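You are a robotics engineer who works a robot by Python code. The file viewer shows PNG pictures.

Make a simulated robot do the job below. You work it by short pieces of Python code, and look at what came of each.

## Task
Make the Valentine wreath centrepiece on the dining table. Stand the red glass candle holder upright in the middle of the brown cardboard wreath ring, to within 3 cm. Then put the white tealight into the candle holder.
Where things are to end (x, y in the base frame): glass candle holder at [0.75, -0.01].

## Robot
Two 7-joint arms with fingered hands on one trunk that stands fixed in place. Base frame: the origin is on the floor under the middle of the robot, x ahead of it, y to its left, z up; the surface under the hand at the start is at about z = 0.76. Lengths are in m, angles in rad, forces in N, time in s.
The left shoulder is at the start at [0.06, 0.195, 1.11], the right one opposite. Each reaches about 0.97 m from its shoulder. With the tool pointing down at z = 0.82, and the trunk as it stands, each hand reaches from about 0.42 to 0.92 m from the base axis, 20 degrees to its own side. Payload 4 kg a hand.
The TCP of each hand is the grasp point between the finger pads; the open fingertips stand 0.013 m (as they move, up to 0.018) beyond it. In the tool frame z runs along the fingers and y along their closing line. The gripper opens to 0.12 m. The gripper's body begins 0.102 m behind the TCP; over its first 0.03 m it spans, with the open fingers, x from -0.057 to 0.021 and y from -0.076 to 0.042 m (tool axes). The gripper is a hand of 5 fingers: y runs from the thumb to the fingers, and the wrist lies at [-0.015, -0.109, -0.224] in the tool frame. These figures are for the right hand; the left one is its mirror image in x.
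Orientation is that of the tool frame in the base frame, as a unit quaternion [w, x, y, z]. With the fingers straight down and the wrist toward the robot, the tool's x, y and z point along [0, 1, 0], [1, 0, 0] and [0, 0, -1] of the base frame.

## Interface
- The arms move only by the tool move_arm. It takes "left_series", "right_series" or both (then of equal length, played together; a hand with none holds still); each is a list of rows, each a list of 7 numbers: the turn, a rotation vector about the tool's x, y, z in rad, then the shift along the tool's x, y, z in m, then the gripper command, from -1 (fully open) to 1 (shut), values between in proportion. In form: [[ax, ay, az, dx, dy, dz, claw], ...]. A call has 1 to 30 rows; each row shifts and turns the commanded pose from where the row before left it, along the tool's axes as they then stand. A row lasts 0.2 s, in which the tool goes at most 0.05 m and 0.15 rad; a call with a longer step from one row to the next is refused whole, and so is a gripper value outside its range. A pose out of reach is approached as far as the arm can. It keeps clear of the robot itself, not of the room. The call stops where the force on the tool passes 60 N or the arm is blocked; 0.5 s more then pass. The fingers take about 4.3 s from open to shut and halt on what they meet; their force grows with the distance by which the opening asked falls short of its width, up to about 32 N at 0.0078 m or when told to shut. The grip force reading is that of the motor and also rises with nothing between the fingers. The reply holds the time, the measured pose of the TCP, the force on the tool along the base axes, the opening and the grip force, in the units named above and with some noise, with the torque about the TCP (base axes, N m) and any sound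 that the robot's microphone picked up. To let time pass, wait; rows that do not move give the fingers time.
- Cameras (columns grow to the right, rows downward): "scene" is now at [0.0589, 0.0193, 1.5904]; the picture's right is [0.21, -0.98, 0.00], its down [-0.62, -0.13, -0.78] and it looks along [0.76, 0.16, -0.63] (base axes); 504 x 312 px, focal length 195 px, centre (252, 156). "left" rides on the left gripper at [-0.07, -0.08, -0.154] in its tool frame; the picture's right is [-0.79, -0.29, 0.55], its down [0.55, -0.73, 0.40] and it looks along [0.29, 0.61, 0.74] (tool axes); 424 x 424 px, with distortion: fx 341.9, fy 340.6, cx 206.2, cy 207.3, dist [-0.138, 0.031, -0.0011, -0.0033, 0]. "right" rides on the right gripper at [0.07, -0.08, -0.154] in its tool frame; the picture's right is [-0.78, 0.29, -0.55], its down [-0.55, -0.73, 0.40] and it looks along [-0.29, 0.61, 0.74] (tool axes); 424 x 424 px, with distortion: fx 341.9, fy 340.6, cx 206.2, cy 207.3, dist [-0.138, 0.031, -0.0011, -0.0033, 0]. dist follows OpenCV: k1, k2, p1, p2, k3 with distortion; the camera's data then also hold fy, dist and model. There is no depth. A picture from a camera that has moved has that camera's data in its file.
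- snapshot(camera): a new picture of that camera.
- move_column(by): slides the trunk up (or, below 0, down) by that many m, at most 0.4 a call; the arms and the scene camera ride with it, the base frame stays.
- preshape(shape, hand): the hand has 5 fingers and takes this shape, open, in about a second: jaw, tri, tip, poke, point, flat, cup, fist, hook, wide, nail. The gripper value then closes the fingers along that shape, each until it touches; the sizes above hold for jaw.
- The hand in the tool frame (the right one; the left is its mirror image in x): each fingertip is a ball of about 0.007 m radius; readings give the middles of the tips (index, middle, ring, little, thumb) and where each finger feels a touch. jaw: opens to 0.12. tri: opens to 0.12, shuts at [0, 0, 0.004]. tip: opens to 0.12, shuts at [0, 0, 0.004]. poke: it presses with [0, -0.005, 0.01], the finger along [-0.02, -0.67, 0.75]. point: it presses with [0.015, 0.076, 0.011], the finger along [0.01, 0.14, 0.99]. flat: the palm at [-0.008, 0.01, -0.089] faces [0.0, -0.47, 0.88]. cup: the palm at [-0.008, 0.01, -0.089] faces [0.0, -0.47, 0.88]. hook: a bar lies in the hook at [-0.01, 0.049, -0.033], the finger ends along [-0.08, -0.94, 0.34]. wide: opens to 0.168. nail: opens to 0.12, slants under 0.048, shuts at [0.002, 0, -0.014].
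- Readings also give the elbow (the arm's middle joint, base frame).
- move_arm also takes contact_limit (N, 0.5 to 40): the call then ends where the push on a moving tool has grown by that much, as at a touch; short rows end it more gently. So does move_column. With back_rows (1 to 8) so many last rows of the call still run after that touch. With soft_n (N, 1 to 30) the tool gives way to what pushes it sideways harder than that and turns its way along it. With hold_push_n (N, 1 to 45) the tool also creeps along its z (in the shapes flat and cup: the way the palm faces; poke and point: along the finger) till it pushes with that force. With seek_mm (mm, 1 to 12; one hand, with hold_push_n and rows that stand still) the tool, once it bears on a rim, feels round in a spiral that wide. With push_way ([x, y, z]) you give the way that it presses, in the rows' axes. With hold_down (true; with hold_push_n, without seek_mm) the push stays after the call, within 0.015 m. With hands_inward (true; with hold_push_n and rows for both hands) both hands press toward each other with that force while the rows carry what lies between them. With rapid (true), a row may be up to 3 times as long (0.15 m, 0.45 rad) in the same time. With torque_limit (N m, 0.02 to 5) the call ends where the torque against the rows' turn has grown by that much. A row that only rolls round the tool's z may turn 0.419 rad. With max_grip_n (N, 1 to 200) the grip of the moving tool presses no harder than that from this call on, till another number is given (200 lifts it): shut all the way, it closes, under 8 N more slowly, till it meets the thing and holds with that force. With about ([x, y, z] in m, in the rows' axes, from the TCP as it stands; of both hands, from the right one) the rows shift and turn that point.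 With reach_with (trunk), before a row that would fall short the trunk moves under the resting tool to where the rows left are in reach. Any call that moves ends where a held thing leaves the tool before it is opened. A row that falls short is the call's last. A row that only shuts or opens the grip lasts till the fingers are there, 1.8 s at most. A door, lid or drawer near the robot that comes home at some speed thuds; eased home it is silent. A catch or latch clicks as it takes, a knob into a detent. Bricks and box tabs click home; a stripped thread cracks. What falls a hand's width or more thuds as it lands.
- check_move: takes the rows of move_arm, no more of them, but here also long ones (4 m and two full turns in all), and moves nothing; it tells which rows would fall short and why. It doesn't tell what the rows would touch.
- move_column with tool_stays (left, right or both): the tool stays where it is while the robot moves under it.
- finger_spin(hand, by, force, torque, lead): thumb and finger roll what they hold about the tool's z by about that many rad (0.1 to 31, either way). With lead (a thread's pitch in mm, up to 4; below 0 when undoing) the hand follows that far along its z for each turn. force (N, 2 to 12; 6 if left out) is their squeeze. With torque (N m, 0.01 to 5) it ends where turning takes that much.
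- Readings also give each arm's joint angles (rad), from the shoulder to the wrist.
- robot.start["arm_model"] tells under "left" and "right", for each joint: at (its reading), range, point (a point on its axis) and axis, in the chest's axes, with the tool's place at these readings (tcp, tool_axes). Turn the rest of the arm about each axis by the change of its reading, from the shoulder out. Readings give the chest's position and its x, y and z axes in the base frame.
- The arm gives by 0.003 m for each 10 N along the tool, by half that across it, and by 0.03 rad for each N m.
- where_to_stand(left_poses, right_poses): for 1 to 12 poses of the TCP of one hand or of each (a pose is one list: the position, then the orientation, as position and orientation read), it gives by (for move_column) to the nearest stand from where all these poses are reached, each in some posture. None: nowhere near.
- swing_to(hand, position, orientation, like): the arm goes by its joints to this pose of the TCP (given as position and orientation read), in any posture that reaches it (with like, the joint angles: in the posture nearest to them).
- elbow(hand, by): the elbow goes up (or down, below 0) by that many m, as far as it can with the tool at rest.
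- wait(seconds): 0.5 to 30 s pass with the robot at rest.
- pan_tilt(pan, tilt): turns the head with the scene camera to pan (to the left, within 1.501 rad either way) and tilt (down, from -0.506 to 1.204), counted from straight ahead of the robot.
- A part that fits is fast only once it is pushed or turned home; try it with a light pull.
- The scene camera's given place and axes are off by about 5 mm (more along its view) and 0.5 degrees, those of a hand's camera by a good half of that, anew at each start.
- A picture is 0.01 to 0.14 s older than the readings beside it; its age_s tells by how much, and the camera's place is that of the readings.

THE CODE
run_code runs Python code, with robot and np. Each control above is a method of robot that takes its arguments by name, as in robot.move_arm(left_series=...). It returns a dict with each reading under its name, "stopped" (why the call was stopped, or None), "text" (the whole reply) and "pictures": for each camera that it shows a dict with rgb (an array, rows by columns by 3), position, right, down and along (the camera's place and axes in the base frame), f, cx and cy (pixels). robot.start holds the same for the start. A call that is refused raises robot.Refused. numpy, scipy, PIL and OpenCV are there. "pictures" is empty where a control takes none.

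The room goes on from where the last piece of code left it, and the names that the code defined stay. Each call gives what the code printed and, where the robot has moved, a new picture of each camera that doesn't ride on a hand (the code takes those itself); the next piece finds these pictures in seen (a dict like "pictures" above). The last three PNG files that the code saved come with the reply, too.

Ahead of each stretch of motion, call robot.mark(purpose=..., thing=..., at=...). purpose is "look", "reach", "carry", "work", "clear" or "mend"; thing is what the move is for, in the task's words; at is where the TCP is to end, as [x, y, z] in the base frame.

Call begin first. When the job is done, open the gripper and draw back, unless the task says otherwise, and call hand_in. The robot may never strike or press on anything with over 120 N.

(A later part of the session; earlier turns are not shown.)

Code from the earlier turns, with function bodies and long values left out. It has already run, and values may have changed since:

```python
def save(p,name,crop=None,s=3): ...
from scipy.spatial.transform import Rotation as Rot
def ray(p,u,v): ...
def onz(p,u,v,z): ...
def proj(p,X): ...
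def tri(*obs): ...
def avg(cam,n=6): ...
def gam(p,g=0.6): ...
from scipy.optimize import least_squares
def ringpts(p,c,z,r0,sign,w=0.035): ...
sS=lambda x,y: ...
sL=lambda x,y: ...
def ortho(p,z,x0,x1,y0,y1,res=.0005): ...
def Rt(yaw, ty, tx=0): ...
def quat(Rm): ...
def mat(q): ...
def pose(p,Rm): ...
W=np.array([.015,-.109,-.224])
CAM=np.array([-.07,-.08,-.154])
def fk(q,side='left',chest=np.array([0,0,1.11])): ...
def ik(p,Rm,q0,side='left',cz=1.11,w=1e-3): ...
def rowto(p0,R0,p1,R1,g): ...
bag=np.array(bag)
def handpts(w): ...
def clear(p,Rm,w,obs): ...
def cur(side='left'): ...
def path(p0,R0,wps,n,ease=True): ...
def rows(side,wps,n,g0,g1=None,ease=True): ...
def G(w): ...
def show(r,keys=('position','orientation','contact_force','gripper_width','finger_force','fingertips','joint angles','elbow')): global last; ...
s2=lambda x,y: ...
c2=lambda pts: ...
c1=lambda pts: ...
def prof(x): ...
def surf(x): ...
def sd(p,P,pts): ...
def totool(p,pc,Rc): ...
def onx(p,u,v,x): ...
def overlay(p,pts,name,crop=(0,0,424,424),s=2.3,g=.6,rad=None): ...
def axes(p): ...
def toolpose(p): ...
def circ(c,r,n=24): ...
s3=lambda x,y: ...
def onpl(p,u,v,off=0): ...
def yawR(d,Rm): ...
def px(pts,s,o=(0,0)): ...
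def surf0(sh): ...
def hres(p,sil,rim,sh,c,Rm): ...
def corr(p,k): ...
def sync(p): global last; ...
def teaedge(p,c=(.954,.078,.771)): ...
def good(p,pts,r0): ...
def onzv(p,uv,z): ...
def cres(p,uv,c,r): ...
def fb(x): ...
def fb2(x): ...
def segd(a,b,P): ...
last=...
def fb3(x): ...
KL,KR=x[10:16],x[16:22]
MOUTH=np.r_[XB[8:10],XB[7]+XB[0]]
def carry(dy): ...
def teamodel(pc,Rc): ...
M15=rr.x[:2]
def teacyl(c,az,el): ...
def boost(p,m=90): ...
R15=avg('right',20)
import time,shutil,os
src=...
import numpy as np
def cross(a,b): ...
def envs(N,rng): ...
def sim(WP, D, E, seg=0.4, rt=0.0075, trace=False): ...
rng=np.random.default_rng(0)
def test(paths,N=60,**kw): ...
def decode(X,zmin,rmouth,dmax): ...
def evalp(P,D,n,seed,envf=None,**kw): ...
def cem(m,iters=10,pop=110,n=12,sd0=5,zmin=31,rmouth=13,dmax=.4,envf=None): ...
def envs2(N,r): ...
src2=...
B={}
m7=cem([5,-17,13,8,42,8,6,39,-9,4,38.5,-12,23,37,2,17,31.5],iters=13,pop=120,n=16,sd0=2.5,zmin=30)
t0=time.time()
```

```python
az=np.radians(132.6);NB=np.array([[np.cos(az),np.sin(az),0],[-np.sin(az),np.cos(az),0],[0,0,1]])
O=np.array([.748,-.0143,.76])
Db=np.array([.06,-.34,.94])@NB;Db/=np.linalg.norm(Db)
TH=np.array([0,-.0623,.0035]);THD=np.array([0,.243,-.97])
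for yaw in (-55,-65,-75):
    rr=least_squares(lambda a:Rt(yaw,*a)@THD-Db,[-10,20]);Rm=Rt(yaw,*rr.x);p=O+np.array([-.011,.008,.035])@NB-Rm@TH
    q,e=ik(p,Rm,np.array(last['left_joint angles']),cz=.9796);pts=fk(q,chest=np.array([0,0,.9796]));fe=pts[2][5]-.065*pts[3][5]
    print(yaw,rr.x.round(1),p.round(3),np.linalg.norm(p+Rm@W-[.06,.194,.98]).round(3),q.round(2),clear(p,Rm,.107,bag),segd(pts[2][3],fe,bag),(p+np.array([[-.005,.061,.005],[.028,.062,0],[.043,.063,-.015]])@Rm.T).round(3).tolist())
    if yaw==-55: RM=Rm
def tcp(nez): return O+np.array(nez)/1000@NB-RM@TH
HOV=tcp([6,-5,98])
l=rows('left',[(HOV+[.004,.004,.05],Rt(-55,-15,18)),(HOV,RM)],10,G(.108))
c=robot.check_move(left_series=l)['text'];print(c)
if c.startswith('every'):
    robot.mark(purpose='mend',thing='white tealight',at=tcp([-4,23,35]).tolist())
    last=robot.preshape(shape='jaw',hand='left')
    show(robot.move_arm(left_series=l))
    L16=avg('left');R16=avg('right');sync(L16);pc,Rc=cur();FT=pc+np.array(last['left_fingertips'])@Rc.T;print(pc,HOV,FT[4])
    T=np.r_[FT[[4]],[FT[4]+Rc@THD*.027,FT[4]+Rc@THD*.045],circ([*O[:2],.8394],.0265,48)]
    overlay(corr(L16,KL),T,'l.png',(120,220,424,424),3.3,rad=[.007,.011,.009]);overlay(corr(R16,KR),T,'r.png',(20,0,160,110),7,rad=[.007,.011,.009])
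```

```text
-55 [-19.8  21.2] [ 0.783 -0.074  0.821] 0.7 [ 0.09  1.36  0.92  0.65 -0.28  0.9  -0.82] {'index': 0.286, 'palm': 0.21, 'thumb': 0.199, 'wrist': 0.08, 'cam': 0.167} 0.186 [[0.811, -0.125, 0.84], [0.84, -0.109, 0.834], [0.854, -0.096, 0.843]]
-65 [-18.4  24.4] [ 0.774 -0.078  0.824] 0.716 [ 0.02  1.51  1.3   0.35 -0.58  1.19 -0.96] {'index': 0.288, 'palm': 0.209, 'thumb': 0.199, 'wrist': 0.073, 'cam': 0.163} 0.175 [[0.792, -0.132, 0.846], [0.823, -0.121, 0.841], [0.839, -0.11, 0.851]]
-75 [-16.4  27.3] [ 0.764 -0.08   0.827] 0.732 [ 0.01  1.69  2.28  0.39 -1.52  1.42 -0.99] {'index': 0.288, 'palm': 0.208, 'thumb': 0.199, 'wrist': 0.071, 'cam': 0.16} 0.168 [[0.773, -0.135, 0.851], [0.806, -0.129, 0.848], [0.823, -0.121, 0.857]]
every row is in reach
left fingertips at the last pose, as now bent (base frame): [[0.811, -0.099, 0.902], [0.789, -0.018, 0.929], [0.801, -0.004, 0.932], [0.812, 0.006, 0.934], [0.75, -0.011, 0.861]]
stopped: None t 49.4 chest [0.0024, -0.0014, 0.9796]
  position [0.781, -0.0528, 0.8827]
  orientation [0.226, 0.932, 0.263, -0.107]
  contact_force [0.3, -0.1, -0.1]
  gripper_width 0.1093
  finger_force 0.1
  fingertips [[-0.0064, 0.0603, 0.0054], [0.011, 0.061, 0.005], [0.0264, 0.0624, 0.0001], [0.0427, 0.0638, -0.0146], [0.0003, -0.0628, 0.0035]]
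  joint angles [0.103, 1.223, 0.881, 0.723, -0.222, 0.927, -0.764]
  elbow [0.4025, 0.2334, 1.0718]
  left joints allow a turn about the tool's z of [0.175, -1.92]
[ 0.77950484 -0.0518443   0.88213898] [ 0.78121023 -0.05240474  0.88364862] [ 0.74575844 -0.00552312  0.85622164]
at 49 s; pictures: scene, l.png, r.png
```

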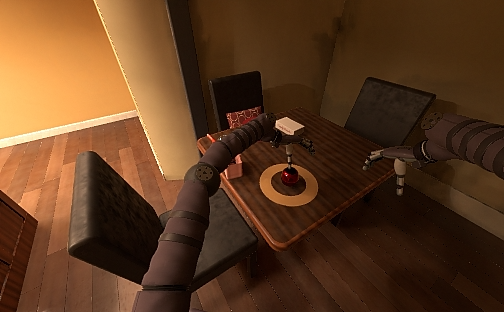

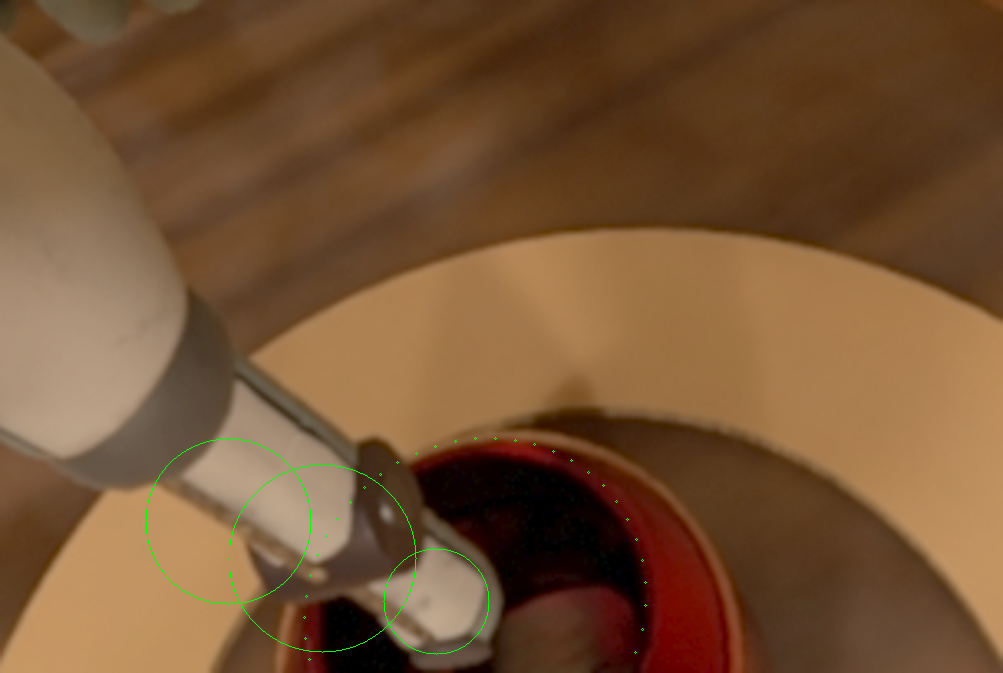

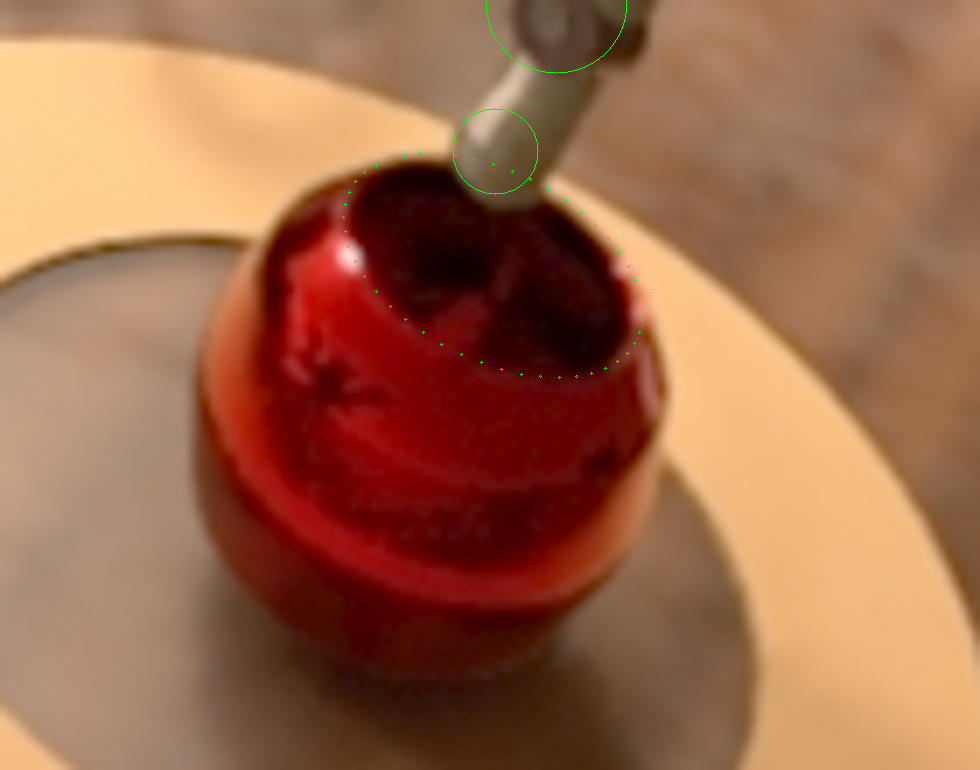

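```python
C16=corr(L16,KL);CR=corr(R16,KR)
X,e=tri((C16,*px([(385,512)],3.3,(120,220))[0]),(CR,*px([(545,25)],7,(20,0))[0]));print('IP disc',((X-pc)@Rc).round(4),e)
LTc=totool(C16,pc,Rc)
for uv in ((440,600),(335,520),(265,460),(150,395)): print(uv,onx(LTc,*px([uv],3.3,(120,220))[0],0).round(4))
print(C16['position'])
L16=avg('left',20);C16=corr(L16,KL)
base16=px([(512,600),(545,590),(580,585),(610,588),(632,600)],3.3,(120,220))
for zc,xy in ((.782,(.7499,-.0231)),(.79,(.7477,-.0223)),(.8,(.7451,-.0213))):
    A,Bb,_=teacyl(np.r_[np.array(xy)-M15+O[:2],zc],az,0);print(zc,sd(C16,np.r_[A,Bb],base16).round(1))
A,Bb,_=teacyl(np.r_[np.array((.7499,-.0231))-M15+O[:2],.782],az,0)
overlay(boost(C16,130),np.r_[A,Bb,circ([*O[:2],.8394],.0265,64)],'l.png',(200,335,340,424),7,g=1)
```

```text
IP disc [-0.0081 -0.0536 -0.0196] [array([-0.3, -0.3]), array([-0.1,  0.1])]
(440, 600) [ 0.     -0.0627  0.004 ]
(335, 520) [ 0.     -0.0514 -0.0173]
(265, 460) [ 0.     -0.0441 -0.0295]
(150, 395) [ 0.     -0.0378 -0.0493]
[0.68538532 0.0495665  1.00825813]
0.782 [-0.3 -1.5 -2.3 -0.6  3. ]
0.79 [-3.4 -5.  -6.1 -3.7  0. ]
0.8 [ -7.7  -9.7 -11.3  -7.5  -3.9]
at 49 s; pictures: l.png
```

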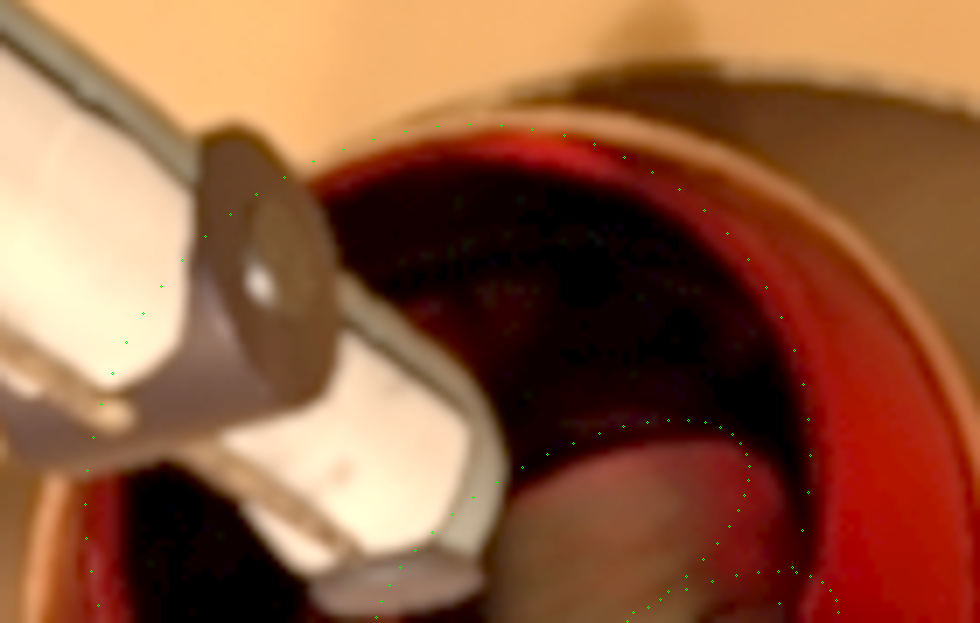

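```python
B={};exec(src2.replace("zf=u(.003,.010)","zf=u(.0015,.005)").replace("rt=u(.0068,.0083)","rt=u(.007,.0087)"),B)
t0=time.time()
m9=m7.copy();m9[4::3]-=2.5
m9=cem(m9,iters=13,pop=120,n=18,sd0=2,zmin=30,rmouth=12.5,dmax=.38)
P,D=decode(m9[None],30,12.5,.38);E=B['envs'](3,np.random.default_rng(5));print(E['mu'],E['zf'])
tr=B['sim'](np.repeat(P.transpose(1,2,0),3,2)/1000,np.repeat(D.T,3,1),E,trace=True)[4]
for tip,x,n in tr[4:26]: print((tip[:,0]*1000).round(),*[((x[:,j]*1000).round().tolist(),int(np.degrees(np.arctan2(n[1,j],n[0,j]))),int(np.degrees(np.arccos(min(1,n[2,j]))))) for j in range(3)])
print(time.time()-t0)
```

```text
[[7.8, 10.0, 60.0], [7.8, 10.0, 46.2], [3.4, 2.2, 42.0], [-10.0, 12.8, 32.2], [-9.1, 23.1, 36.8], [-4.2, 24.4, 33.1], [-3.1, 18.1, 62.0]] [ 0.05 -0.32  0.95] flat 0.85 tilt [ 0.  3. 21. 54.] F [1.3 2. ]
[0.99885845 0.6175973  0.34604234] [0.00431751 0.00432779 0.00330364]
[ 9. 11. 51.] ([-7.0, 5.0, 23.0], 0, 90) ([-8.0, 5.0, 23.0], 0, 90) ([-7.0, 5.0, 22.0], 0, 90)
[ 8. 10. 48.] ([-7.0, 5.0, 23.0], 0, 90) ([-8.0, 5.0, 23.0], 0, 90) ([-7.0, 5.0, 22.0], 0, 90)
[ 8.  9. 46.] ([-7.0, 5.0, 23.0], 0, 90) ([-8.0, 4.0, 23.0], 0, 89) ([-7.0, 5.0, 22.0], 0, 90)
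[ 7.  8. 45.] ([-8.0, 5.0, 23.0], 0, 89) ([-9.0, 3.0, 23.0], 1, 87) ([-8.0, 4.0, 22.0], 0, 88)
[ 6.  6. 44.] ([-8.0, 4.0, 23.0], 1, 87) ([-9.0, 2.0, 24.0], 11, 85) ([-9.0, 3.0, 21.0], 0, 87)
[ 5.  5. 42.] ([-9.0, 4.0, 24.0], 5, 84) ([-10.0, 2.0, 24.0], 17, 82) ([-10.0, 2.0, 23.0], 0, 78)
[ 2.  5. 40.] ([-11.0, 4.0, 24.0], 7, 80) ([-13.0, 3.0, 24.0], 18, 77) ([-11.0, 2.0, 23.0], 0, 75)
[-1.  7. 38.] ([-13.0, 5.0, 24.0], 9, 74) ([-15.0, 2.0, 25.0], 15, 70) ([-14.0, 4.0, 24.0], 1, 68)
[-4.  9. 36.] ([-15.0, 6.0, 25.0], 12, 67) ([-17.0, 3.0, 24.0], 15, 66) ([-17.0, 4.0, 23.0], 0, 58)
[-6. 12. 34.] ([-20.0, 3.0, 24.0], -3, 54) ([-17.0, 4.0, 24.0], 19, 65) ([-19.0, 4.0, 23.0], -5, 53)
[-8. 14. 34.] ([-20.0, 4.0, 24.0], 0, 55) ([-16.0, 6.0, 25.0], 30, 62) ([-20.0, 4.0, 23.0], -1, 54)
[-8. 17. 34.] ([-18.0, 5.0, 24.0], 5, 52) ([-12.0, 9.0, 24.0], 46, 56) ([-17.0, 6.0, 22.0], 3, 47)
[-8. 19. 35.] ([-14.0, 8.0, 23.0], 11, 40) ([-11.0, 9.0, 26.0], 53, 59) ([-8.0, 13.0, 21.0], -18, 9)
[-8. 21. 35.] ([1.0, 11.0, 18.0], -133, 10) ([-6.0, 8.0, 24.0], 61, 50) ([3.0, 7.0, 20.0], 177, 33)
[-8. 23. 35.] ([3.0, 10.0, 15.0], -163, 10) ([-4.0, -7.0, 17.0], 68, 14) ([4.0, -1.0, 12.0], 175, 2)
[-7. 24. 35.] ([4.0, 9.0, 15.0], -85, 7) ([-3.0, -6.0, 16.0], 5, 12) ([4.0, -1.0, 11.0], -25, 1)
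[-5. 24. 34.] ([5.0, 9.0, 15.0], -70, 8) ([-3.0, -5.0, 15.0], 29, 8) ([4.0, -1.0, 11.0], -137, 1)
[-4. 24. 34.] ([4.0, 9.0, 15.0], -75, 7) ([-3.0, -5.0, 14.0], 47, 6) ([4.0, -1.0, 11.0], 77, 1)
[-4. 24. 38.] ([4.0, 9.0, 14.0], -82, 7) ([-3.0, -5.0, 14.0], 40, 6) ([4.0, -1.0, 11.0], -94, 0)
[-3. 23. 43.] ([4.0, 9.0, 14.0], -89, 7) ([-3.0, -5.0, 14.0], 36, 6) ([4.0, -1.0, 11.0], 92, 0)
[-3. 21. 49.] ([4.0, 9.0, 14.0], -102, 6) ([-3.0, -5.0, 14.0], 61, 6) ([4.0, -1.0, 11.0], -95, 0)
[-3. 20. 55.] ([4.0, 9.0, 14.0], -120, 6) ([-3.0, -5.0, 14.0], 50, 6) ([4.0, -1.0, 11.0], 27, 0)
40.78843641281128
at 49 s; pictures: none, as the robot has not moved
```

```python
TH=np.array([.0003,-.0628,.0037]);THD=np.array([.01,.35,-.937])
Db=D[0]@NB
rr=least_squares(lambda a:Rt(-52,*a)@THD-Db,[-10,20]);RM=Rt(-52,*rr.x);print(rr.x)
p0=np.array([.7802,-.0522,.8824]);R0=Rc
seq=[(p0,R0)]
def add(p,Rm,n):
    a,Ra=seq[-1];rv=Rot.from_matrix(Rm@Ra.T).as_rotvec()
    for s in np.linspace(0,1,n+1)[1:]: seq.append((a+(p-a)*s,Rot.from_rotvec(rv*s).as_matrix()@Ra))
add(tcp([6.5,3,72]),RM,4);add(tcp(P[0,1]),RM,4)
for k in (2,3,4,5): add(tcp(P[0,k]),RM,2)
add(tcp([-2,8,66]),RM,3);add(tcp([0,-4,102]),RM,3)
RV=Rt(-53,-8,10);PV=np.array([.785,-.035,.94]);add(PV,RV,6)
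l=[rowto(*seq[i],*seq[i+1],G(.108)) for i in range(len(seq)-1)]
for p,Rm in seq[2:23]:
    t=p+Rm@TH;d=Rm@THD;m=t+d*(.839-t[2])/d[2];print(np.linalg.norm((m-O)[:2]).round(4),end=' ')
print(len(l),proj(LTc,(np.r_[O[:2],.839]-PV)@RV),PV+RV@CAM)
c=robot.check_move(left_series=l)['text'];print(c)
if c.startswith('every'):
    robot.mark(purpose='mend',thing='white tealight',at=PV.tolist())
    show(robot.move_arm(left_series=l))
    L17=avg('left',16);R17=avg('right');sync(L17);C17=corr(L17,KL)
    overlay(boost(C17,160),circ([*O[:2],.8394],.0265,48),'l.png',(224,224,424,424),5,g=1);overlay(corr(R17,KR),circ([*O[:2],.8394],.0265,48),'r.png',(0,0,200,200),4)
```

```text
[-19.13524552  26.14891374]
0.007 0.0068 0.0069 0.0075 0.0082 0.0088 0.0095 0.0093 0.0116 0.0068 0.0082 0.0078 0.0111 0.0098 0.009 0.0073 0.0055 0.0038 0.0039 0.0039 0.004 28 [[313.11672978 381.15161655]] [0.68238759 0.02160179 1.0858867 ]
every row is in reach
left fingertips at the last pose, as now bent (base frame): [[0.817, -0.088, 0.95], [0.831, -0.079, 0.948], [0.844, -0.069, 0.95], [0.858, -0.058, 0.963], [0.749, 0.012, 0.929]]
stopped: None t 55.5 chest [0.0023, -0.0015, 0.9795]
  position [0.7861, -0.0368, 0.9415]
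  orientation [0.107, 0.944, 0.31, -0.039]
  contact_force [0.1, -0.6, -0.3]
  gripper_width 0.1093
  finger_force 0.0
  fingertips [[-0.0064, 0.0603, 0.0054], [0.011, 0.061, 0.005], [0.0264, 0.0624, 0.0001], [0.0427, 0.0638, -0.0146], [0.0002, -0.0615, 0.0029]]
  joint angles [-0.059, 1.068, 0.663, 0.742, -0.36, 0.948, -0.546]
  elbow [0.3788, 0.2041, 1.1291]
  left joints allow a turn about the tool's z of [0.175, -1.745]
at 55 s; pictures: scene, l.png, r.png
```

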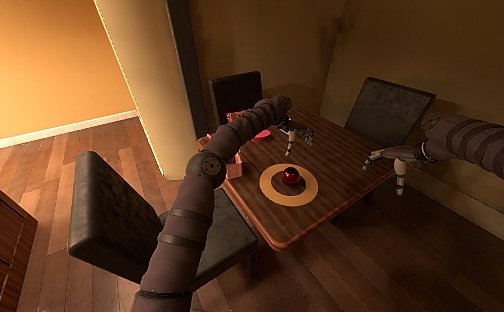

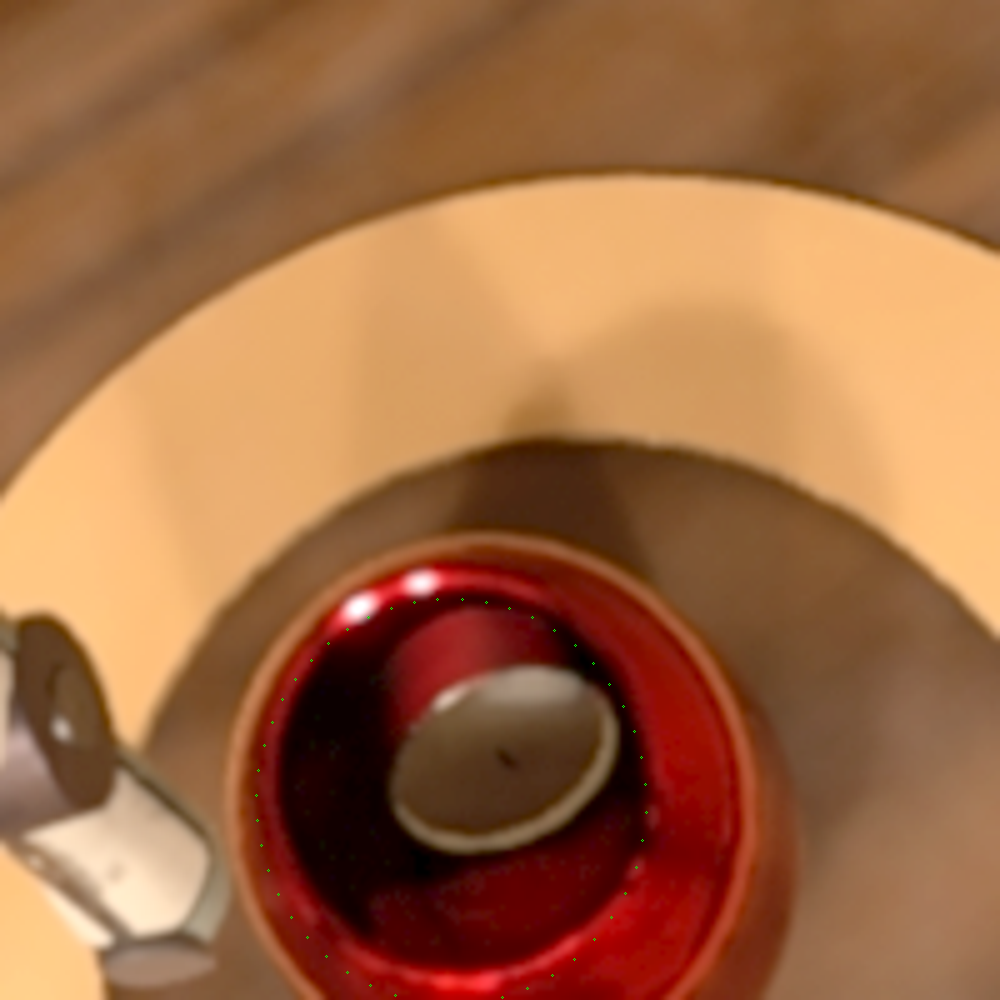

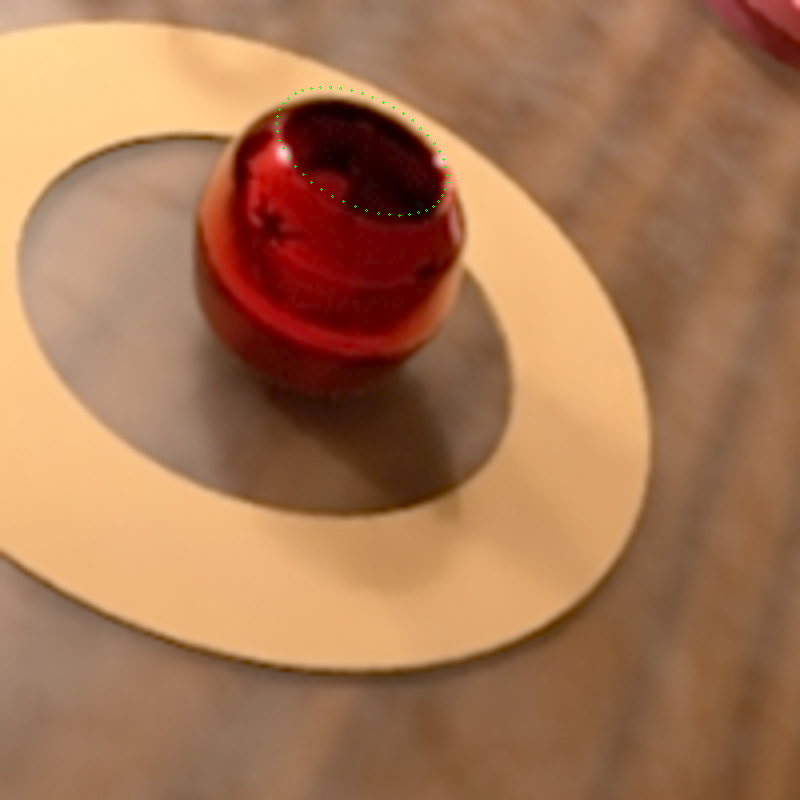

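```python
o=(224,224)
face=px([(388,785),(397,745),(435,702),(485,674),(540,664),(590,680),(618,725),(608,775),(565,822),(510,848),(460,853),(415,835)],5,o)
base=px([(400,650),(435,620),(480,605),(530,610)],5,o)
wick=px([(500,751),(516,766)],5,o)
rim17=px([(360,607),(421,582),(500,578),(580,615),(645,710),(655,810),(612,905),(540,960),(460,980),(390,970),(320,915),(272,810),(285,690)],5,o)
rr=least_squares(lambda y:cres(C17,rim17,np.r_[y[:2],MOUTH[2]],y[2]),[.747,-.015,.027]);print('mouth',rr.x.round(4));M17=rr.x[:2]
for zc in (.779,.783,.787,.795):
    def ft(y):
        A,Bb,Wk=teacyl(np.r_[y[:2],zc],y[2],y[3])
        return np.r_[sd(C17,A,face),sd(C17,np.r_[A,Bb],base),(proj(C17,Wk)-wick).ravel()]
    y0=np.array([.755,-.03,np.radians(130),.6])
    r=least_squares(lambda d:ft(y0+d-1),np.ones(4),diff_step=1e-5);y=y0+r.x-1
    A,Bb,Wk=teacyl(np.r_[y[:2],zc],y[2],y[3]);rad=np.linalg.norm(Bb[:,:2]-M17,axis=1)
    print(zc,y[:2].round(4),'n,e',(NB[:2,:2]@(y[:2]-M17)).round(4),np.degrees(y[2:]).round(1),np.sqrt(np.mean(r.fun**2)).round(2),'low',Bb[:,2].min().round(4),'maxr',rad.max().round(4),Bb[rad.argmax(),2].round(4))
    if zc==.783: Y17=y;overlay(boost(C17,130),np.r_[A,Bb,Wk,circ([*M17,.8394],.027,60)],'l.png',(260,320,370,424),9,g=1)
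```

```text
mouth [ 0.7473 -0.0177  0.0266]
0.779 [ 0.7602 -0.0348] n,e [-0.0212  0.0021] [133.8  29.7] 0.73 low 0.7586 maxr 0.0381 0.7882
0.783 [ 0.7592 -0.0341] n,e [-0.0201  0.0024] [133.9  28.6] 0.66 low 0.7626 maxr 0.037 0.7911
0.787 [ 0.7582 -0.0334] n,e [-0.0189  0.0026] [134.   27.6] 0.66 low 0.7665 maxr 0.036 0.7936
0.795 [ 0.7563 -0.0319] n,e [-0.0165  0.0031] [134.5  25.3] 0.81 low 0.7745 maxr 0.0341 0.8002
at 55 s; pictures: l.png
```

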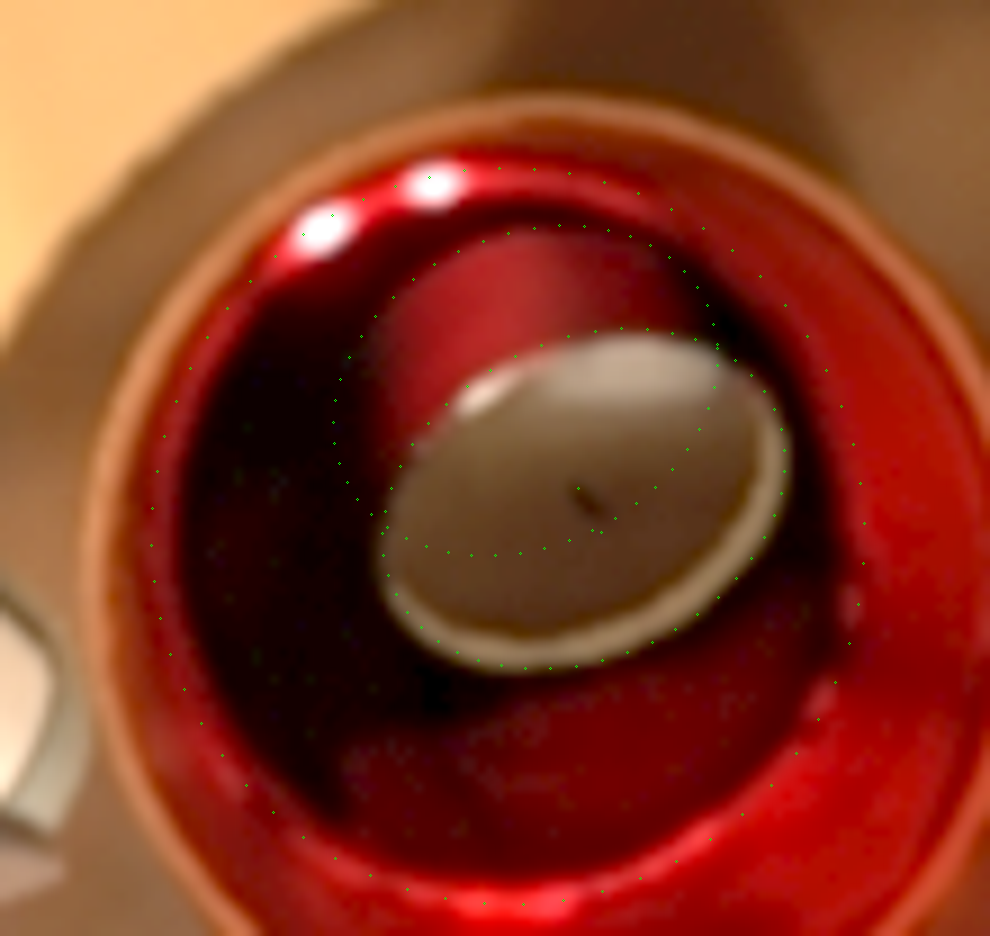

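```python
src3=src2.replace("zf=u(.003,.010)","zf=u(.0015,.007)").replace("rt=u(.0068,.0083)","rt=u(.0068,.0087),Fs=u(.5,1.8),fa=(2*np.pi/rng.choice([10,12,16,20,24,32,200],N)).astype(F),ph=u(0,6.3),rr=np.exp(u(1.5,4.)),sp=u(0,.003)").replace("rm=u(.037,.039)","rm=u(.034,.039)").replace("muf=u(.7,1.2)","muf=u(.5,1.3)")
src3=src3.replace("d=np.sqrt(P[0]**2+P[1]**2)+cw*(P[2]-.043)**2","aa=np.round((np.arctan2(P[1],P[0])-E['ph'])/E['fa'])*E['fa']+E['ph'];d=P[0]*np.cos(aa)+P[1]*np.sin(aa)+cw*(P[2]-.043)**2")
src3=src3.replace("rl=np.sqrt(Pw[0]**2+Pw[1]**2)+1e-9;gz","aa=np.round((np.arctan2(Pw[1],Pw[0])-E['ph'])/E['fa'])*E['fa']+E['ph'];cx=np.cos(aa);sx=np.sin(aa);rl=Pw[0]*cx+Pw[1]*sx;gz").replace("-Pw[0]/rl*gl","-cx*gl").replace("-Pw[1]/rl*gl","-sx*gl")
src3=src3.replace("tip=WP[0]+E['err'];cm=tip.copy()","tw=WP[0]+E['err'];hx=tw*0;hv=tw*0;cm=tw.copy()").replace("vf=(cm-tip)/E['tau'];tip=tip+vf*dt","vf=(cm-tw)/E['tau'];tw=tw+vf*dt;hx=hx+hv*dt;tip=tw-hx;vf=vf-hv")
src3=src3.replace("        v+=f.sum(1)*dt;","        ff=(f[:,6]+f[:,7])*.014;fl=np.sqrt(ff[0]**2+ff[1]**2)+1e-9;hv[:2]=.7*hv[:2]+.3*ff[:2]/fl*np.maximum(0,fl-E['Fs']*np.maximum(.2,1-ff[2]/2.1))/15\n        v+=f.sum(1)*dt;")
src3=src3.replace("1-8*dt/wl","1-E['rr']*dt/wl").replace("fmax,x,n,tr","fmax,x,n,(tr if trace else hx)")
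src3=src3.replace("        wl=np.sqrt((w*w)","        wn=(w*Nn[:,6]).sum(0);lm=E['sp']*fn[6]*(Ii*dt);w-=.5*np.clip(wn,-lm,lm)*Nn[:,6]\n        wl=np.sqrt((w*w)")
B={};exec(src3,B)
t0=time.time()
P9,D9=P.copy(),D.copy();P9[0,-1]=[-2.6,13,56]
post=[];allt=[]
for rep in range(9):
    N=2000;E=B['envs'](N,np.random.default_rng(100+rep))
    t,f,x,n,hx=B['sim'](np.repeat(P9.transpose(1,2,0),N,2)/1000,np.repeat(D9.T,N,1),E)
    yaw=np.degrees(np.arctan2(n[1],n[0]));ok=(abs(t-61)<4.5)&(abs(yaw-1)<12)&(abs(x[0]+.020)<.002)&(abs(x[1]-.0024)<.0035)
    E['x']=x;E['n']=n;E['hx']=hx;post.append({k:v[...,ok] for k,v in E.items()});allt.append(t)
post={k:np.concatenate([p[k] for p in post],-1) for k in post[0]};allt=np.concatenate(allt)
print(len(post['mu']),np.histogram(allt,[0,12,30,45,55,65,80,100,180])[0])
for k in ('mu','muf','zf','rm','rf','Fs','fa','rr','rt'): print(k,np.percentile(post[k],[10,50,90]).round(4))
print(np.percentile(post['err'],[10,50,90],axis=1).round(4),np.percentile(post['hx'],[10,50,90],axis=1).round(4),time.time()-t0)
```

```text
65 [9979 1381 2611 2225  380  111 1313    0]
mu [0.2632 0.4386 0.9063]
muf [0.5229 0.6703 0.9132]
zf [0.0017 0.0041 0.0063]
rm [0.0354 0.0361 0.0379]
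rf [0.0236 0.0267 0.0286]
Fs [0.5344 0.803  1.4987]
fa [0.0974 0.5236 0.6283]
rr [ 6.1085 14.6572 33.01  ]
rt [0.0069 0.0077 0.0086]
[[-0.0015 -0.002  -0.0018]
 [ 0.0003 -0.0005 -0.0003]
 [ 0.0025  0.0016  0.0017]] [[-0.0051  0.      0.    ]
 [-0.0004  0.0001  0.    ]
 [ 0.      0.0026  0.    ]] 33.17906188964844
at 55 s; pictures: none, as the robot has not moved
```

```python
def redmask(p):
    a=p['rgb'].astype(float)[15:105,40:125];return np.clip((a[...,0]-2.2*a[...,1])/(a[...,0]+15)*3,0,1)
def cen(m): yy,xx=np.indices(m.shape);return np.array([(xx*m).sum()/m.sum()+40,(yy*m).sum()/m.sum()+15])
a_,b_=[onz(corr(p,KR),*cen(redmask(p)),.8) for p in (R15,R17)];print('holder moved',(b_-a_).round(4),(NB@(b_-a_)).round(4))
src4=src3.replace("sp=u(0,.003)","sp=u(0,.004),ts=u(-.002,.005).clip(0),ro=u(-.001,.002).clip(.00005)").replace("np.log(1.)","np.log(1.1)")
src4=src4.replace("        wl=np.sqrt((w*w).sum(0))+1e-9;w*=np.maximum(0,1-E['rr']*dt/wl)*(1-1.5*dt)","""        ld=fn[:6].sum(0);A+=w*dt;kr=3.
        az_=E['ts']*.7*(fn[0]+fn[1])+E['ro']*ld;A[2]=np.clip(A[2],-az_/kr,az_/kr);A[:2]*=np.minimum(1,E['ro']*ld/kr/(np.sqrt(A[0]**2+A[1]**2)+1e-12))
        w-=kr*A*(Ii*dt);w*=1-2*dt""").replace("hx=tw*0;","hx=tw*0;A=tw*0;")
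B={};exec(src4,B)
t0=time.time()
post=[];allt=[]
for rep in range(10):
    N=2000;E=B['envs'](N,np.random.default_rng(100+rep));E['x'][0]+=np.random.default_rng(rep).uniform(-.001,.001,N).astype('f')
    t,f,x,n,hx=B['sim'](np.repeat(P9.transpose(1,2,0),N,2)/1000,np.repeat(D9.T,N,1),E)
    yaw=np.degrees(np.arctan2(n[1],n[0]));ok=(abs(t-61)<4.5)&(abs(yaw-1)<12)&(abs(x[0]+.020)<.002)&(abs(x[1]-.0024)<.0035)
    E['x']=x;E['n']=n;E['hx']=hx;post.append({k:v[...,ok] for k,v in E.items()});allt.append(t)
post={k:np.concatenate([p[k] for p in post],-1) for k in post[0]};allt=np.concatenate(allt)
print(len(post['mu']),np.histogram(allt,[0,12,30,45,55,65,80,100,180])[0])
for k in ('mu','muf','zf','rm','rf','Fs','fa','ts','ro','rt'): print(k,np.percentile(post[k],[10,50,90]).round(4))
print(np.percentile(post['hx'],[10,50,90],axis=1).round(4),time.time()-t0)
```

```text
holder moved [ 0.0001 -0.0026  0.    ] [-0.002   0.0017  0.    ]
86 [6785 2148 4905 2901  757  816 1688    0]
mu [0.2849 0.49   0.9223]
muf [0.5308 0.5928 0.8702]
zf [0.0018 0.0039 0.0063]
rm [0.0357 0.0374 0.0387]
rf [0.0229 0.0257 0.0285]
Fs [0.5582 0.8489 1.5512]
fa [0.2618 0.5236 0.6283]
ts [0.     0.0018 0.0044]
ro [0.     0.0003 0.0015]
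rt [0.0069 0.0078 0.0085]
[[-0.004   0.      0.    ]
 [-0.      0.      0.    ]
 [ 0.      0.0024  0.    ]] 35.443567991256714
at 55 s; pictures: none, as the robot has not moved
```

```python
t0=time.time()
def popfor(c,azd,tilt,N=3000,seed=1,tol=(4,10,.002,.003)):
    r=np.random.default_rng(seed);E=B['envs'](N,r);t=np.radians(tilt+1.5);a=np.radians(azd)
    E['n']=np.tile(np.array([[np.sin(t)*np.cos(a)],[np.sin(t)*np.sin(a)],[np.cos(t)]],'f'),(1,N))
    z=E['zf']+.019*np.sin(t)+.0078*np.cos(t)
    E['x']=np.stack([c[0]+(z-c[2])*.28+r.uniform(-.001,.001,N),c[1]+r.uniform(-.001,.001,N),z]).astype('f')
    WP=np.zeros((2,3,N));WP[:,2]=.09;Dd=np.zeros((3,N));Dd[2]=1
    tt,f,x,n,hx=B['sim'](WP,Dd,E);yaw=np.degrees(np.arctan2(n[1],n[0]))
    ok=(abs(tt-tilt)<tol[0])&(abs((yaw-azd+180)%360-180)<tol[1])&(abs(x[0]-c[0])<tol[2])&(abs(x[1]-c[1])<tol[3]);E['x']=x;E['n']=n;E['hx']=hx
    return {k:v[...,ok] for k,v in E.items()}
pri=popfor((-.0201,.0024,.023),1,61.4);print(len(pri['mu']))
POP={k:np.concatenate([post[k],post[k],pri[k][...,:170]],-1) for k in post}
def envp(n,r):
    i=r.integers(0,len(POP['mu']),n);E={k:v[...,i].copy() for k,v in POP.items()};E['err']=np.clip(r.normal(0,.0013,(3,n)),-.003,.003).astype('f');return E
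def score(t,f): return (t+15*(t>12)+120*(t>100)+6*np.maximum(0,f-2.)).mean(1)
allX=[];allJ=[]
for rep in range(16):
    n_=400;X=np.c_[rng.uniform(-20,20,(n_,2)),np.concatenate([np.c_[rng.uniform(-27,8,n_),rng.uniform(-27,27,n_),rng.uniform(24,50,n_)] for k in range(3)],1)]
    P,D=decode(X,24,12.5,.42);t,f,_=evalp(P,D,6,rep,envp);allX.append(np.c_[D[:,:2]/D[:,2:]*50,P[:,1:-1].reshape(n_,-1)]);allJ.append(score(t,f))
allX=np.concatenate(allX);allJ=np.concatenate(allJ);top=allX[np.argsort(allJ)[:60]]
P,D=decode(top,24,12.5,.42);t,f,_=evalp(P,D,50,99,envp);J=score(t,f);top=top[np.argsort(J)]
for i in np.argsort(J)[:14]: print(J[i].round(),P[i,1:-1].round().tolist(),D[i].round(2),(t[i]<12).mean(),np.percentile(t[i],[50,90,100]).round(),np.percentile(f[i],[50,90]).round(1))
print(time.time()-t0)
```

```text
574
42.0 [[-17.0, 9.0, 45.0], [-18.0, -3.0, 38.0], [-18.0, 18.0, 41.0]] [ 0.29 -0.2   0.94] 0.34 [39. 52. 64.] [2.1 3.1]
42.0 [[-8.0, 0.0, 38.0], [-3.0, 3.0, 36.0], [-19.0, 18.0, 43.0]] [ 0.24 -0.28  0.93] 0.24 [31. 58. 65.] [1.  1.6]
44.0 [[-19.0, 4.0, 41.0], [-19.0, 17.0, 45.0], [-15.0, 6.0, 33.0]] [ 0.36 -0.15  0.92] 0.42 [51. 61. 90.] [2.  3.3]
45.0 [[-11.0, 21.0, 43.0], [-16.0, 6.0, 49.0], [-19.0, 18.0, 33.0]] [ 0.27 -0.27  0.92] 0.34 [39. 52. 90.] [2.6 3.6]
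45.0 [[-16.0, -1.0, 39.0], [-19.0, 19.0, 43.0], [-12.0, 9.0, 30.0]] [ 0.28 -0.26  0.92] 0.36 [47. 58. 63.] [1.9 3.6]
46.0 [[-15.0, 1.0, 37.0], [-13.0, 3.0, 47.0], [-16.0, -16.0, 35.0]] [0.29 0.26 0.92] 0.28 [43. 60. 67.] [1.6 2.6]
47.0 [[-8.0, -1.0, 34.0], [-5.0, 1.0, 43.0], [-18.0, -19.0, 32.0]] [0.31 0.24 0.92] 0.26 [42. 57. 68.] [1.8 2.9]
48.0 [[-7.0, 1.0, 33.0], [-6.0, 6.0, 39.0], [-15.0, 21.0, 31.0]] [ 0.24 -0.26  0.93] 0.24 [43. 58. 64.] [1.8 2.8]
48.0 [[-7.0, -4.0, 30.0], [-18.0, -18.0, 46.0], [-11.0, -22.0, 48.0]] [0.23 0.29 0.93] 0.24 [42. 60. 65.] [0.4 1.3]
48.0 [[-17.0, -14.0, 31.0], [-6.0, 10.0, 45.0], [-22.0, 8.0, 42.0]] [0.33 0.03 0.94] 0.28 [48. 55. 63.] [1.9 3. ]
49.0 [[-0.0, -5.0, 25.0], [-17.0, -8.0, 40.0], [-15.0, -20.0, 35.0]] [0.12 0.27 0.95] 0.24 [46. 61. 69.] [1.  1.6]
49.0 [[-18.0, 1.0, 45.0], [-5.0, 2.0, 34.0], [-15.0, -21.0, 33.0]] [0.25 0.19 0.95] 0.24 [45. 60. 68.] [1.1 2. ]
49.0 [[-3.0, 9.0, 42.0], [-12.0, 13.0, 32.0], [-10.0, 25.0, 37.0]] [ 0.02 -0.37  0.93] 0.24 [41. 61. 91.] [1.4 2. ]
49.0 [[-20.0, 5.0, 45.0], [-20.0, 10.0, 44.0], [-14.0, 20.0, 38.0]] [ 0.21 -0.19  0.96] 0.3 [45. 60. 90.] [1.9 2.7]
47.502753019332886
at 55 s; pictures: none, as the robot has not moved
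```

```python
def cem2(m,iters=12,pop=130,n=14,sd0=4,zmin=24):
    m=np.array(m,float);s=np.ones_like(m)*sd0
    for it in range(iters):
        X=m+s*rng.normal(size=(pop,len(m)));X[0]=m;P,D=decode(X,zmin,12.5,.45)
        t,f,_=evalp(P,D,n,int(rng.integers(1e6)),envp);el=np.argsort(score(t,f))[:13]
        Z=np.c_[D[:,:2]/D[:,2:]*50,P[:,1:-1].reshape(pop,-1)];m=Z[el].mean(0);s=np.maximum(.6*s+.4*Z[el].std(0),1.2)
    P,D=decode(m[None],zmin,12.5,.45);t,f,E=evalp(P,D,400,7,envp)
    print(score(t,f).round(),P[0].round(1).tolist(),D[0].round(2),'flat',(t<12).mean().round(2),'tilt',np.percentile(t,[50,75,90,98]).round(),'F',np.percentile(f,[50,90]).round(1),'mu hi',np.percentile(t[0,E['mu']>.7],[25,50,75]).round())
    return m
t0=time.time()
a1=cem2([15,-10,-19,2,43,-19,18,41,-19,2,36,-18,17,36,-8,8,30])
print(time.time()-t0)
```

```text
[29.] [[-15.6, 5.3, 60.0], [-15.6, 5.3, 38.1], [-16.2, 18.8, 49.1], [-14.6, 5.2, 36.1], [-19.6, 17.3, 42.6], [-14.7, 19.0, 30.5], [-12.3, 15.4, 62.0]] [ 0.29 -0.27  0.92] flat 0.5 tilt [13. 39. 48. 57.] F [1.7 3. ] mu hi [34. 40. 44.]
41.18411612510681
at 55 s; pictures: none, as the robot has not moved
```

```python
a2=cem2([15,12,-19,2,44,-18,-16,40,-18,-16,34,-10,-16,30,-2,-6,27])
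```

```text
[33.] [[-18.1, -0.7, 60.0], [-18.1, -0.7, 41.6], [-21.5, -14.3, 43.0], [-19.9, -17.1, 44.2], [-12.3, -14.2, 28.5], [-8.7, -11.0, 27.7], [-8.7, -11.0, 62.0]] [0.32 0.22 0.92] flat 0.54 tilt [ 0. 45. 57. 90.] F [1.8 3.2] mu hi [41. 45. 55.]
at 55 s; pictures: none, as the robot has not moved
```

```python
a3=cem2([19,0,-23,2,46,-23,11,42,-23,-8,39,-22,10,34,-12,0,28])
```

```text
[34.] [[-15.3, -1.3, 60.0], [-15.3, -1.3, 41.1], [-18.1, 13.5, 49.0], [-22.3, -3.1, 45.9], [-22.3, 13.3, 42.2], [-17.5, -1.8, 27.7], [-17.5, -1.8, 62.0]] [ 0.38 -0.12  0.92] flat 0.56 tilt [ 0. 50. 55. 61.] F [1.8 5.2] mu hi [48. 52. 56.]
at 55 s; pictures: none, as the robot has not moved
```

```python
t0=time.time()
POPall=POP
hi={k:np.concatenate([post[k][...,post['mu']>.6]]*2+[pri[k][...,pri['mu']>.65],POPall[k][...,::4]],-1) for k in post};POP=hi;print(len(hi['mu']))
allX=[];allJ=[]
for rep in range(15):
    n_=500;X=np.c_[rng.uniform(-15,20,(n_,1)),rng.uniform(-20,20,(n_,1)),np.concatenate([np.c_[rng.uniform(-27,15,n_),rng.uniform(-27,27,n_),rng.uniform(15,48,n_)] for k in range(4)],1)]
    P,D=decode(X,15,12.5,.42);t,f,_=evalp(P,D,5,rep,envp);allX.append(np.c_[D[:,:2]/D[:,2:]*50,P[:,1:-1].reshape(n_,-1)]);allJ.append(score(t,f))
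allX=np.concatenate(allX);allJ=np.concatenate(allJ);top=allX[np.argsort(allJ)[:70]]
P,D=decode(top,15,12.5,.42);t,f,_=evalp(P,D,50,99,envp);J=score(t,f);top=top[np.argsort(J)]
for i in np.argsort(J)[:12]: print(J[i].round(),P[i,1:-1].round().tolist(),D[i].round(2),(t[i]<12).mean(),np.percentile(t[i],[50,90,100]).round(),np.percentile(f[i],[50,90]).round(1))
print(time.time()-t0)
```

```text
343
42.0 [[-7.0, -9.0, 21.0], [-13.0, 1.0, 46.0], [-1.0, -0.0, 47.0], [-17.0, -19.0, 30.0]] [0.23 0.31 0.92] 0.22 [32. 52. 61.] [1.5 2.3]
44.0 [[-5.0, 10.0, 23.0], [-15.0, 2.0, 43.0], [-11.0, 2.0, 40.0], [-16.0, 21.0, 31.0]] [ 0.21 -0.33  0.92] 0.26 [34. 54. 67.] [2.2 3. ]
45.0 [[4.0, -12.0, 39.0], [3.0, -20.0, 39.0], [-4.0, -2.0, 38.0], [-20.0, -16.0, 38.0]] [0.17 0.31 0.93] 0.18 [35. 57. 63.] [1.3 2.1]
47.0 [[-4.0, 16.0, 35.0], [-4.0, 8.0, 31.0], [-10.0, 19.0, 34.0], [-19.0, 19.0, 42.0]] [ 0.32 -0.21  0.92] 0.1 [33. 56. 63.] [1.1 1.8]
50.0 [[0.0, 5.0, 41.0], [-4.0, -0.0, 45.0], [-10.0, 21.0, 21.0], [-18.0, 18.0, 48.0]] [ 0.21 -0.33  0.92] 0.2 [38. 58. 90.] [2.5 3.8]
51.0 [[-3.0, 16.0, 17.0], [-9.0, 5.0, 29.0], [-13.0, 1.0, 41.0], [-17.0, 20.0, 34.0]] [ 0.22 -0.32  0.92] 0.14 [39. 57. 90.] [1.7 2.6]
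51.0 [[-9.0, -6.0, 29.0], [-13.0, -22.0, 31.0], [-4.0, -8.0, 27.0], [-17.0, -21.0, 36.0]] [0.18 0.34 0.92] 0.2 [42. 59. 90.] [1.6 2.6]
52.0 [[-5.0, -1.0, 34.0], [-14.0, -8.0, 38.0], [-3.0, 2.0, 36.0], [-17.0, 17.0, 37.0]] [ 0.34 -0.1   0.94] 0.08 [41. 54. 64.] [1.1 2. ]
52.0 [[-6.0, 4.0, 33.0], [1.0, 14.0, 40.0], [-10.0, 17.0, 38.0], [-18.0, 20.0, 36.0]] [ 0.27 -0.28  0.92] 0.02 [39. 50. 59.] [1.5 2.5]
52.0 [[-12.0, 3.0, 37.0], [-5.0, 23.0, 24.0], [-20.0, 17.0, 42.0], [1.0, 6.0, 40.0]] [ 0.21 -0.32  0.92] 0.12 [38. 56. 90.] [2.1 3.1]
53.0 [[-2.0, 7.0, 32.0], [-14.0, 10.0, 47.0], [-13.0, 4.0, 33.0], [-20.0, 18.0, 35.0]] [ 0.2  -0.33  0.92] 0.12 [34. 50. 65.] [3.1 4.7]
53.0 [[-15.0, 11.0, 40.0], [-4.0, 1.0, 43.0], [-6.0, -1.0, 46.0], [-20.0, 12.0, 40.0]] [ 0.24 -0.3   0.92] 0.06 [39. 52. 62.] [1.4 2.5]
58.52192521095276
at 55 s; pictures: none, as the robot has not moved
```

```python
b1=cem2(list(top[0])+[-14,-18,24],iters=14,pop=150,n=12,sd0=4,zmin=17)
```

```text
[39.] [[-7.1, -14.9, 60.0], [-7.1, -14.9, 25.7], [-15.8, -5.3, 42.9], [-1.5, -3.4, 50.4], [-13.1, -12.9, 28.5], [-19.1, -18.8, 37.7], [-13.7, -14.0, 62.0]] [0.21 0.33 0.92] flat 0.29 tilt [27. 43. 55. 64.] F [1.7 2.5] mu hi [15. 29. 41.]
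at 55 s; pictures: none, as the robot has not moved
```

```python
b2=cem2(list(top[3])+[-20,5,32],iters=14,pop=150,n=12,sd0=4,zmin=17)
```

```text
[36.] [[-6.9, 15.7, 60.0], [-6.9, 15.7, 34.1], [-7.4, 8.4, 32.0], [-13.2, 22.4, 33.4], [-18.9, 17.7, 46.8], [-18.0, 6.1, 23.5], [-18.0, 6.1, 62.0]] [ 0.3  -0.25  0.92] flat 0.4 tilt [19. 33. 53. 62.] F [2.4 4.9] mu hi [ 3. 21. 33.]
at 55 s; pictures: none, as the robot has not moved
```

```python
b3=cem2([14,12,-6,-12,36,-18,-17,34,-24,-8,33,-24,2,30,-12,2,26],iters=14,pop=150,n=12,sd0=4,zmin=17)
```

```text
[36.] [[-10.7, -11.9, 60.0], [-10.7, -11.9, 28.2], [-18.3, -19.4, 39.5], [-17.2, -11.4, 55.1], [-17.3, -6.6, 36.2], [-12.1, -7.1, 29.8], [-12.1, -7.1, 62.0]] [0.25 0.28 0.93] flat 0.34 tilt [21. 41. 54. 60.] F [1.7 2.8] mu hi [14. 25. 41.]
at 55 s; pictures: none, as the robot has not moved
```

```python
t0=time.time()
names=['zf','mu','muf','rm','rf','tau','rt','Fs','sp','ts','ro','ph','nf','e0','e1','e2','x0','x1']
lo=np.array([.0015,.3,.5,.033,.021,.04,.0068,.5,0,-.002,-.001,-.5,0,-.003,-.003,-.003,-.0015,-.0015])
hi_=np.array([.008,1.1,1.3,.039,.029,.24,.0095,1.8,.004,.005,.002,.5,6.999,.003,.003,.003,.0015,.0015])
def mk(U):
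    V=(lo+U*(hi_-lo)).astype('f');d={k:V[:,i].copy() for i,k in enumerate(names)};zf=d['zf']
    d['fa']=(2*np.pi/np.array([8,10,12,14,16,24,64])[d['nf'].astype(int)]).astype('f');d['ph']=(np.pi+d['ph']*d['fa']).astype('f');d['ts']=d['ts'].clip(0);d['ro']=d['ro'].clip(5e-5)
    d['err']=np.stack([d['e0'],d['e1'],d['e2']]);d['x']=np.stack([-.0072+(zf-.003)*.25+d['x0'],.0054+(zf-.003)*.125+d['x1'],zf+.019]);d['n']=np.stack([zf*0+1,zf*0,zf*0]);return d
def run1(U):
    E=mk(U);N=len(U);t,f,x,n,hx=B['sim'](np.repeat(P9.transpose(1,2,0),N,2)/1000,np.repeat(D9.T,N,1),E);yaw=np.degrees(np.arctan2(n[1],n[0]))
    chi=((t-61.5)/2.5)**2+((yaw-1)/5)**2+((x[0]+.0201-.28*(x[2]-.023))/.001)**2+((x[1]-.0024)/.0015)**2+((hx[0]+.0018)/.001)**2+((hx[1]-.002)/.001)**2
    E['x']=x;E['n']=n;E['hx']=hx;return chi,E
U=rng.uniform(size=(8000,len(names)));chi=np.concatenate([run1(U[i:i+2000])[0] for i in range(0,8000,2000)])
for it in range(11):
    i=np.argsort(chi)[:300];U=U[i];chi=chi[i]
    V=U[rng.integers(0,300,2000)]+rng.normal(size=(2000,len(names)))*U.std(0)*.6;V=1-abs(1-abs(V));V=V.clip(0,1)
    U=np.r_[U,V];chi=np.r_[chi,run1(V)[0]]
i=np.argsort(chi)[:250];U=U[i];chi,post2=run1(U);print(np.percentile(chi,[10,50,90]))
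for k in names: print(k,np.percentile(post2[k],[10,50,90]).round(4),end='; ')
print(time.time()-t0)
```

```text
[1.95669905 2.80386353 3.30099881]
zf [0.0041 0.0068 0.0078]; mu [0.4205 0.644  0.8453]; muf [0.5083 0.5476 0.6223]; rm [0.035  0.036  0.0372]; rf [0.0239 0.0268 0.0286]; tau [0.0897 0.1923 0.2319]; rt [0.0073 0.0086 0.0093]; Fs [0.5976 1.1718 1.6938]; sp [0.0005 0.0021 0.0035]; ts [0.0003 0.0031 0.0045]; ro [0.     0.     0.0004]; ph [2.8786 3.1604 3.2633]; nf [0.7242 5.4231 6.7062]; e0 [-0.002  -0.0006  0.0007]; e1 [-0.0029 -0.0025 -0.0014]; e2 [-0.0026 -0.0012  0.0015]; x0 [-0.0014 -0.0012 -0.0007]; x1 [-0.0013 -0.0003  0.0012]; 56.202951192855835
at 55 s; pictures: none, as the robot has not moved
```

```python
POP={k:np.concatenate([post2[k],post[k],pri[k][...,pri['mu']>.5][...,:170]],-1) for k in post}
def envp(n,r):
    i=r.integers(0,len(POP['mu']),n);E={k:v[...,i].copy() for k,v in POP.items()};E['err']=np.clip(r.normal(0,.0014,(3,n)),-.003,.003).astype('f');E['err'][1]-=.0007;E['tau']=r.uniform(.06,.22,n).astype('f');return E
c1_=cem2([12,15,-8,-13,40,-9,-14,31,-19,-19,37,-20,-12,46,-19,-4,34],iters=14,pop=140,n=15,sd0=3.5,zmin=22)
```

```text
Traceback (most recent call last):
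  File "code62", line 2, in <module>
    POP={k:np.concatenate([post2[k],post[k],pri[k][...,pri['mu']>.5][...,:170]],-1) for k in post}
                           ~~~~~^^^
KeyError: 'rr'
at 55 s; pictures: none, as the robot has not moved
```

```python
c2_=cem2(b2,iters=14,pop=140,n=15,sd0=3.5,zmin=22)
```

```text
[30.] [[-6.4, 17.2, 60.0], [-6.4, 17.2, 34.9], [-9.8, 11.0, 32.5], [-14.5, 21.7, 36.1], [-16.9, 17.9, 49.2], [-20.4, 10.1, 25.4], [-17.5, 9.0, 62.0]] [ 0.32 -0.24  0.92] flat 0.51 tilt [11. 31. 41. 58.] F [2.  4.8] mu hi [ 1. 20. 31.]
at 55 s; pictures: none, as the robot has not moved
```

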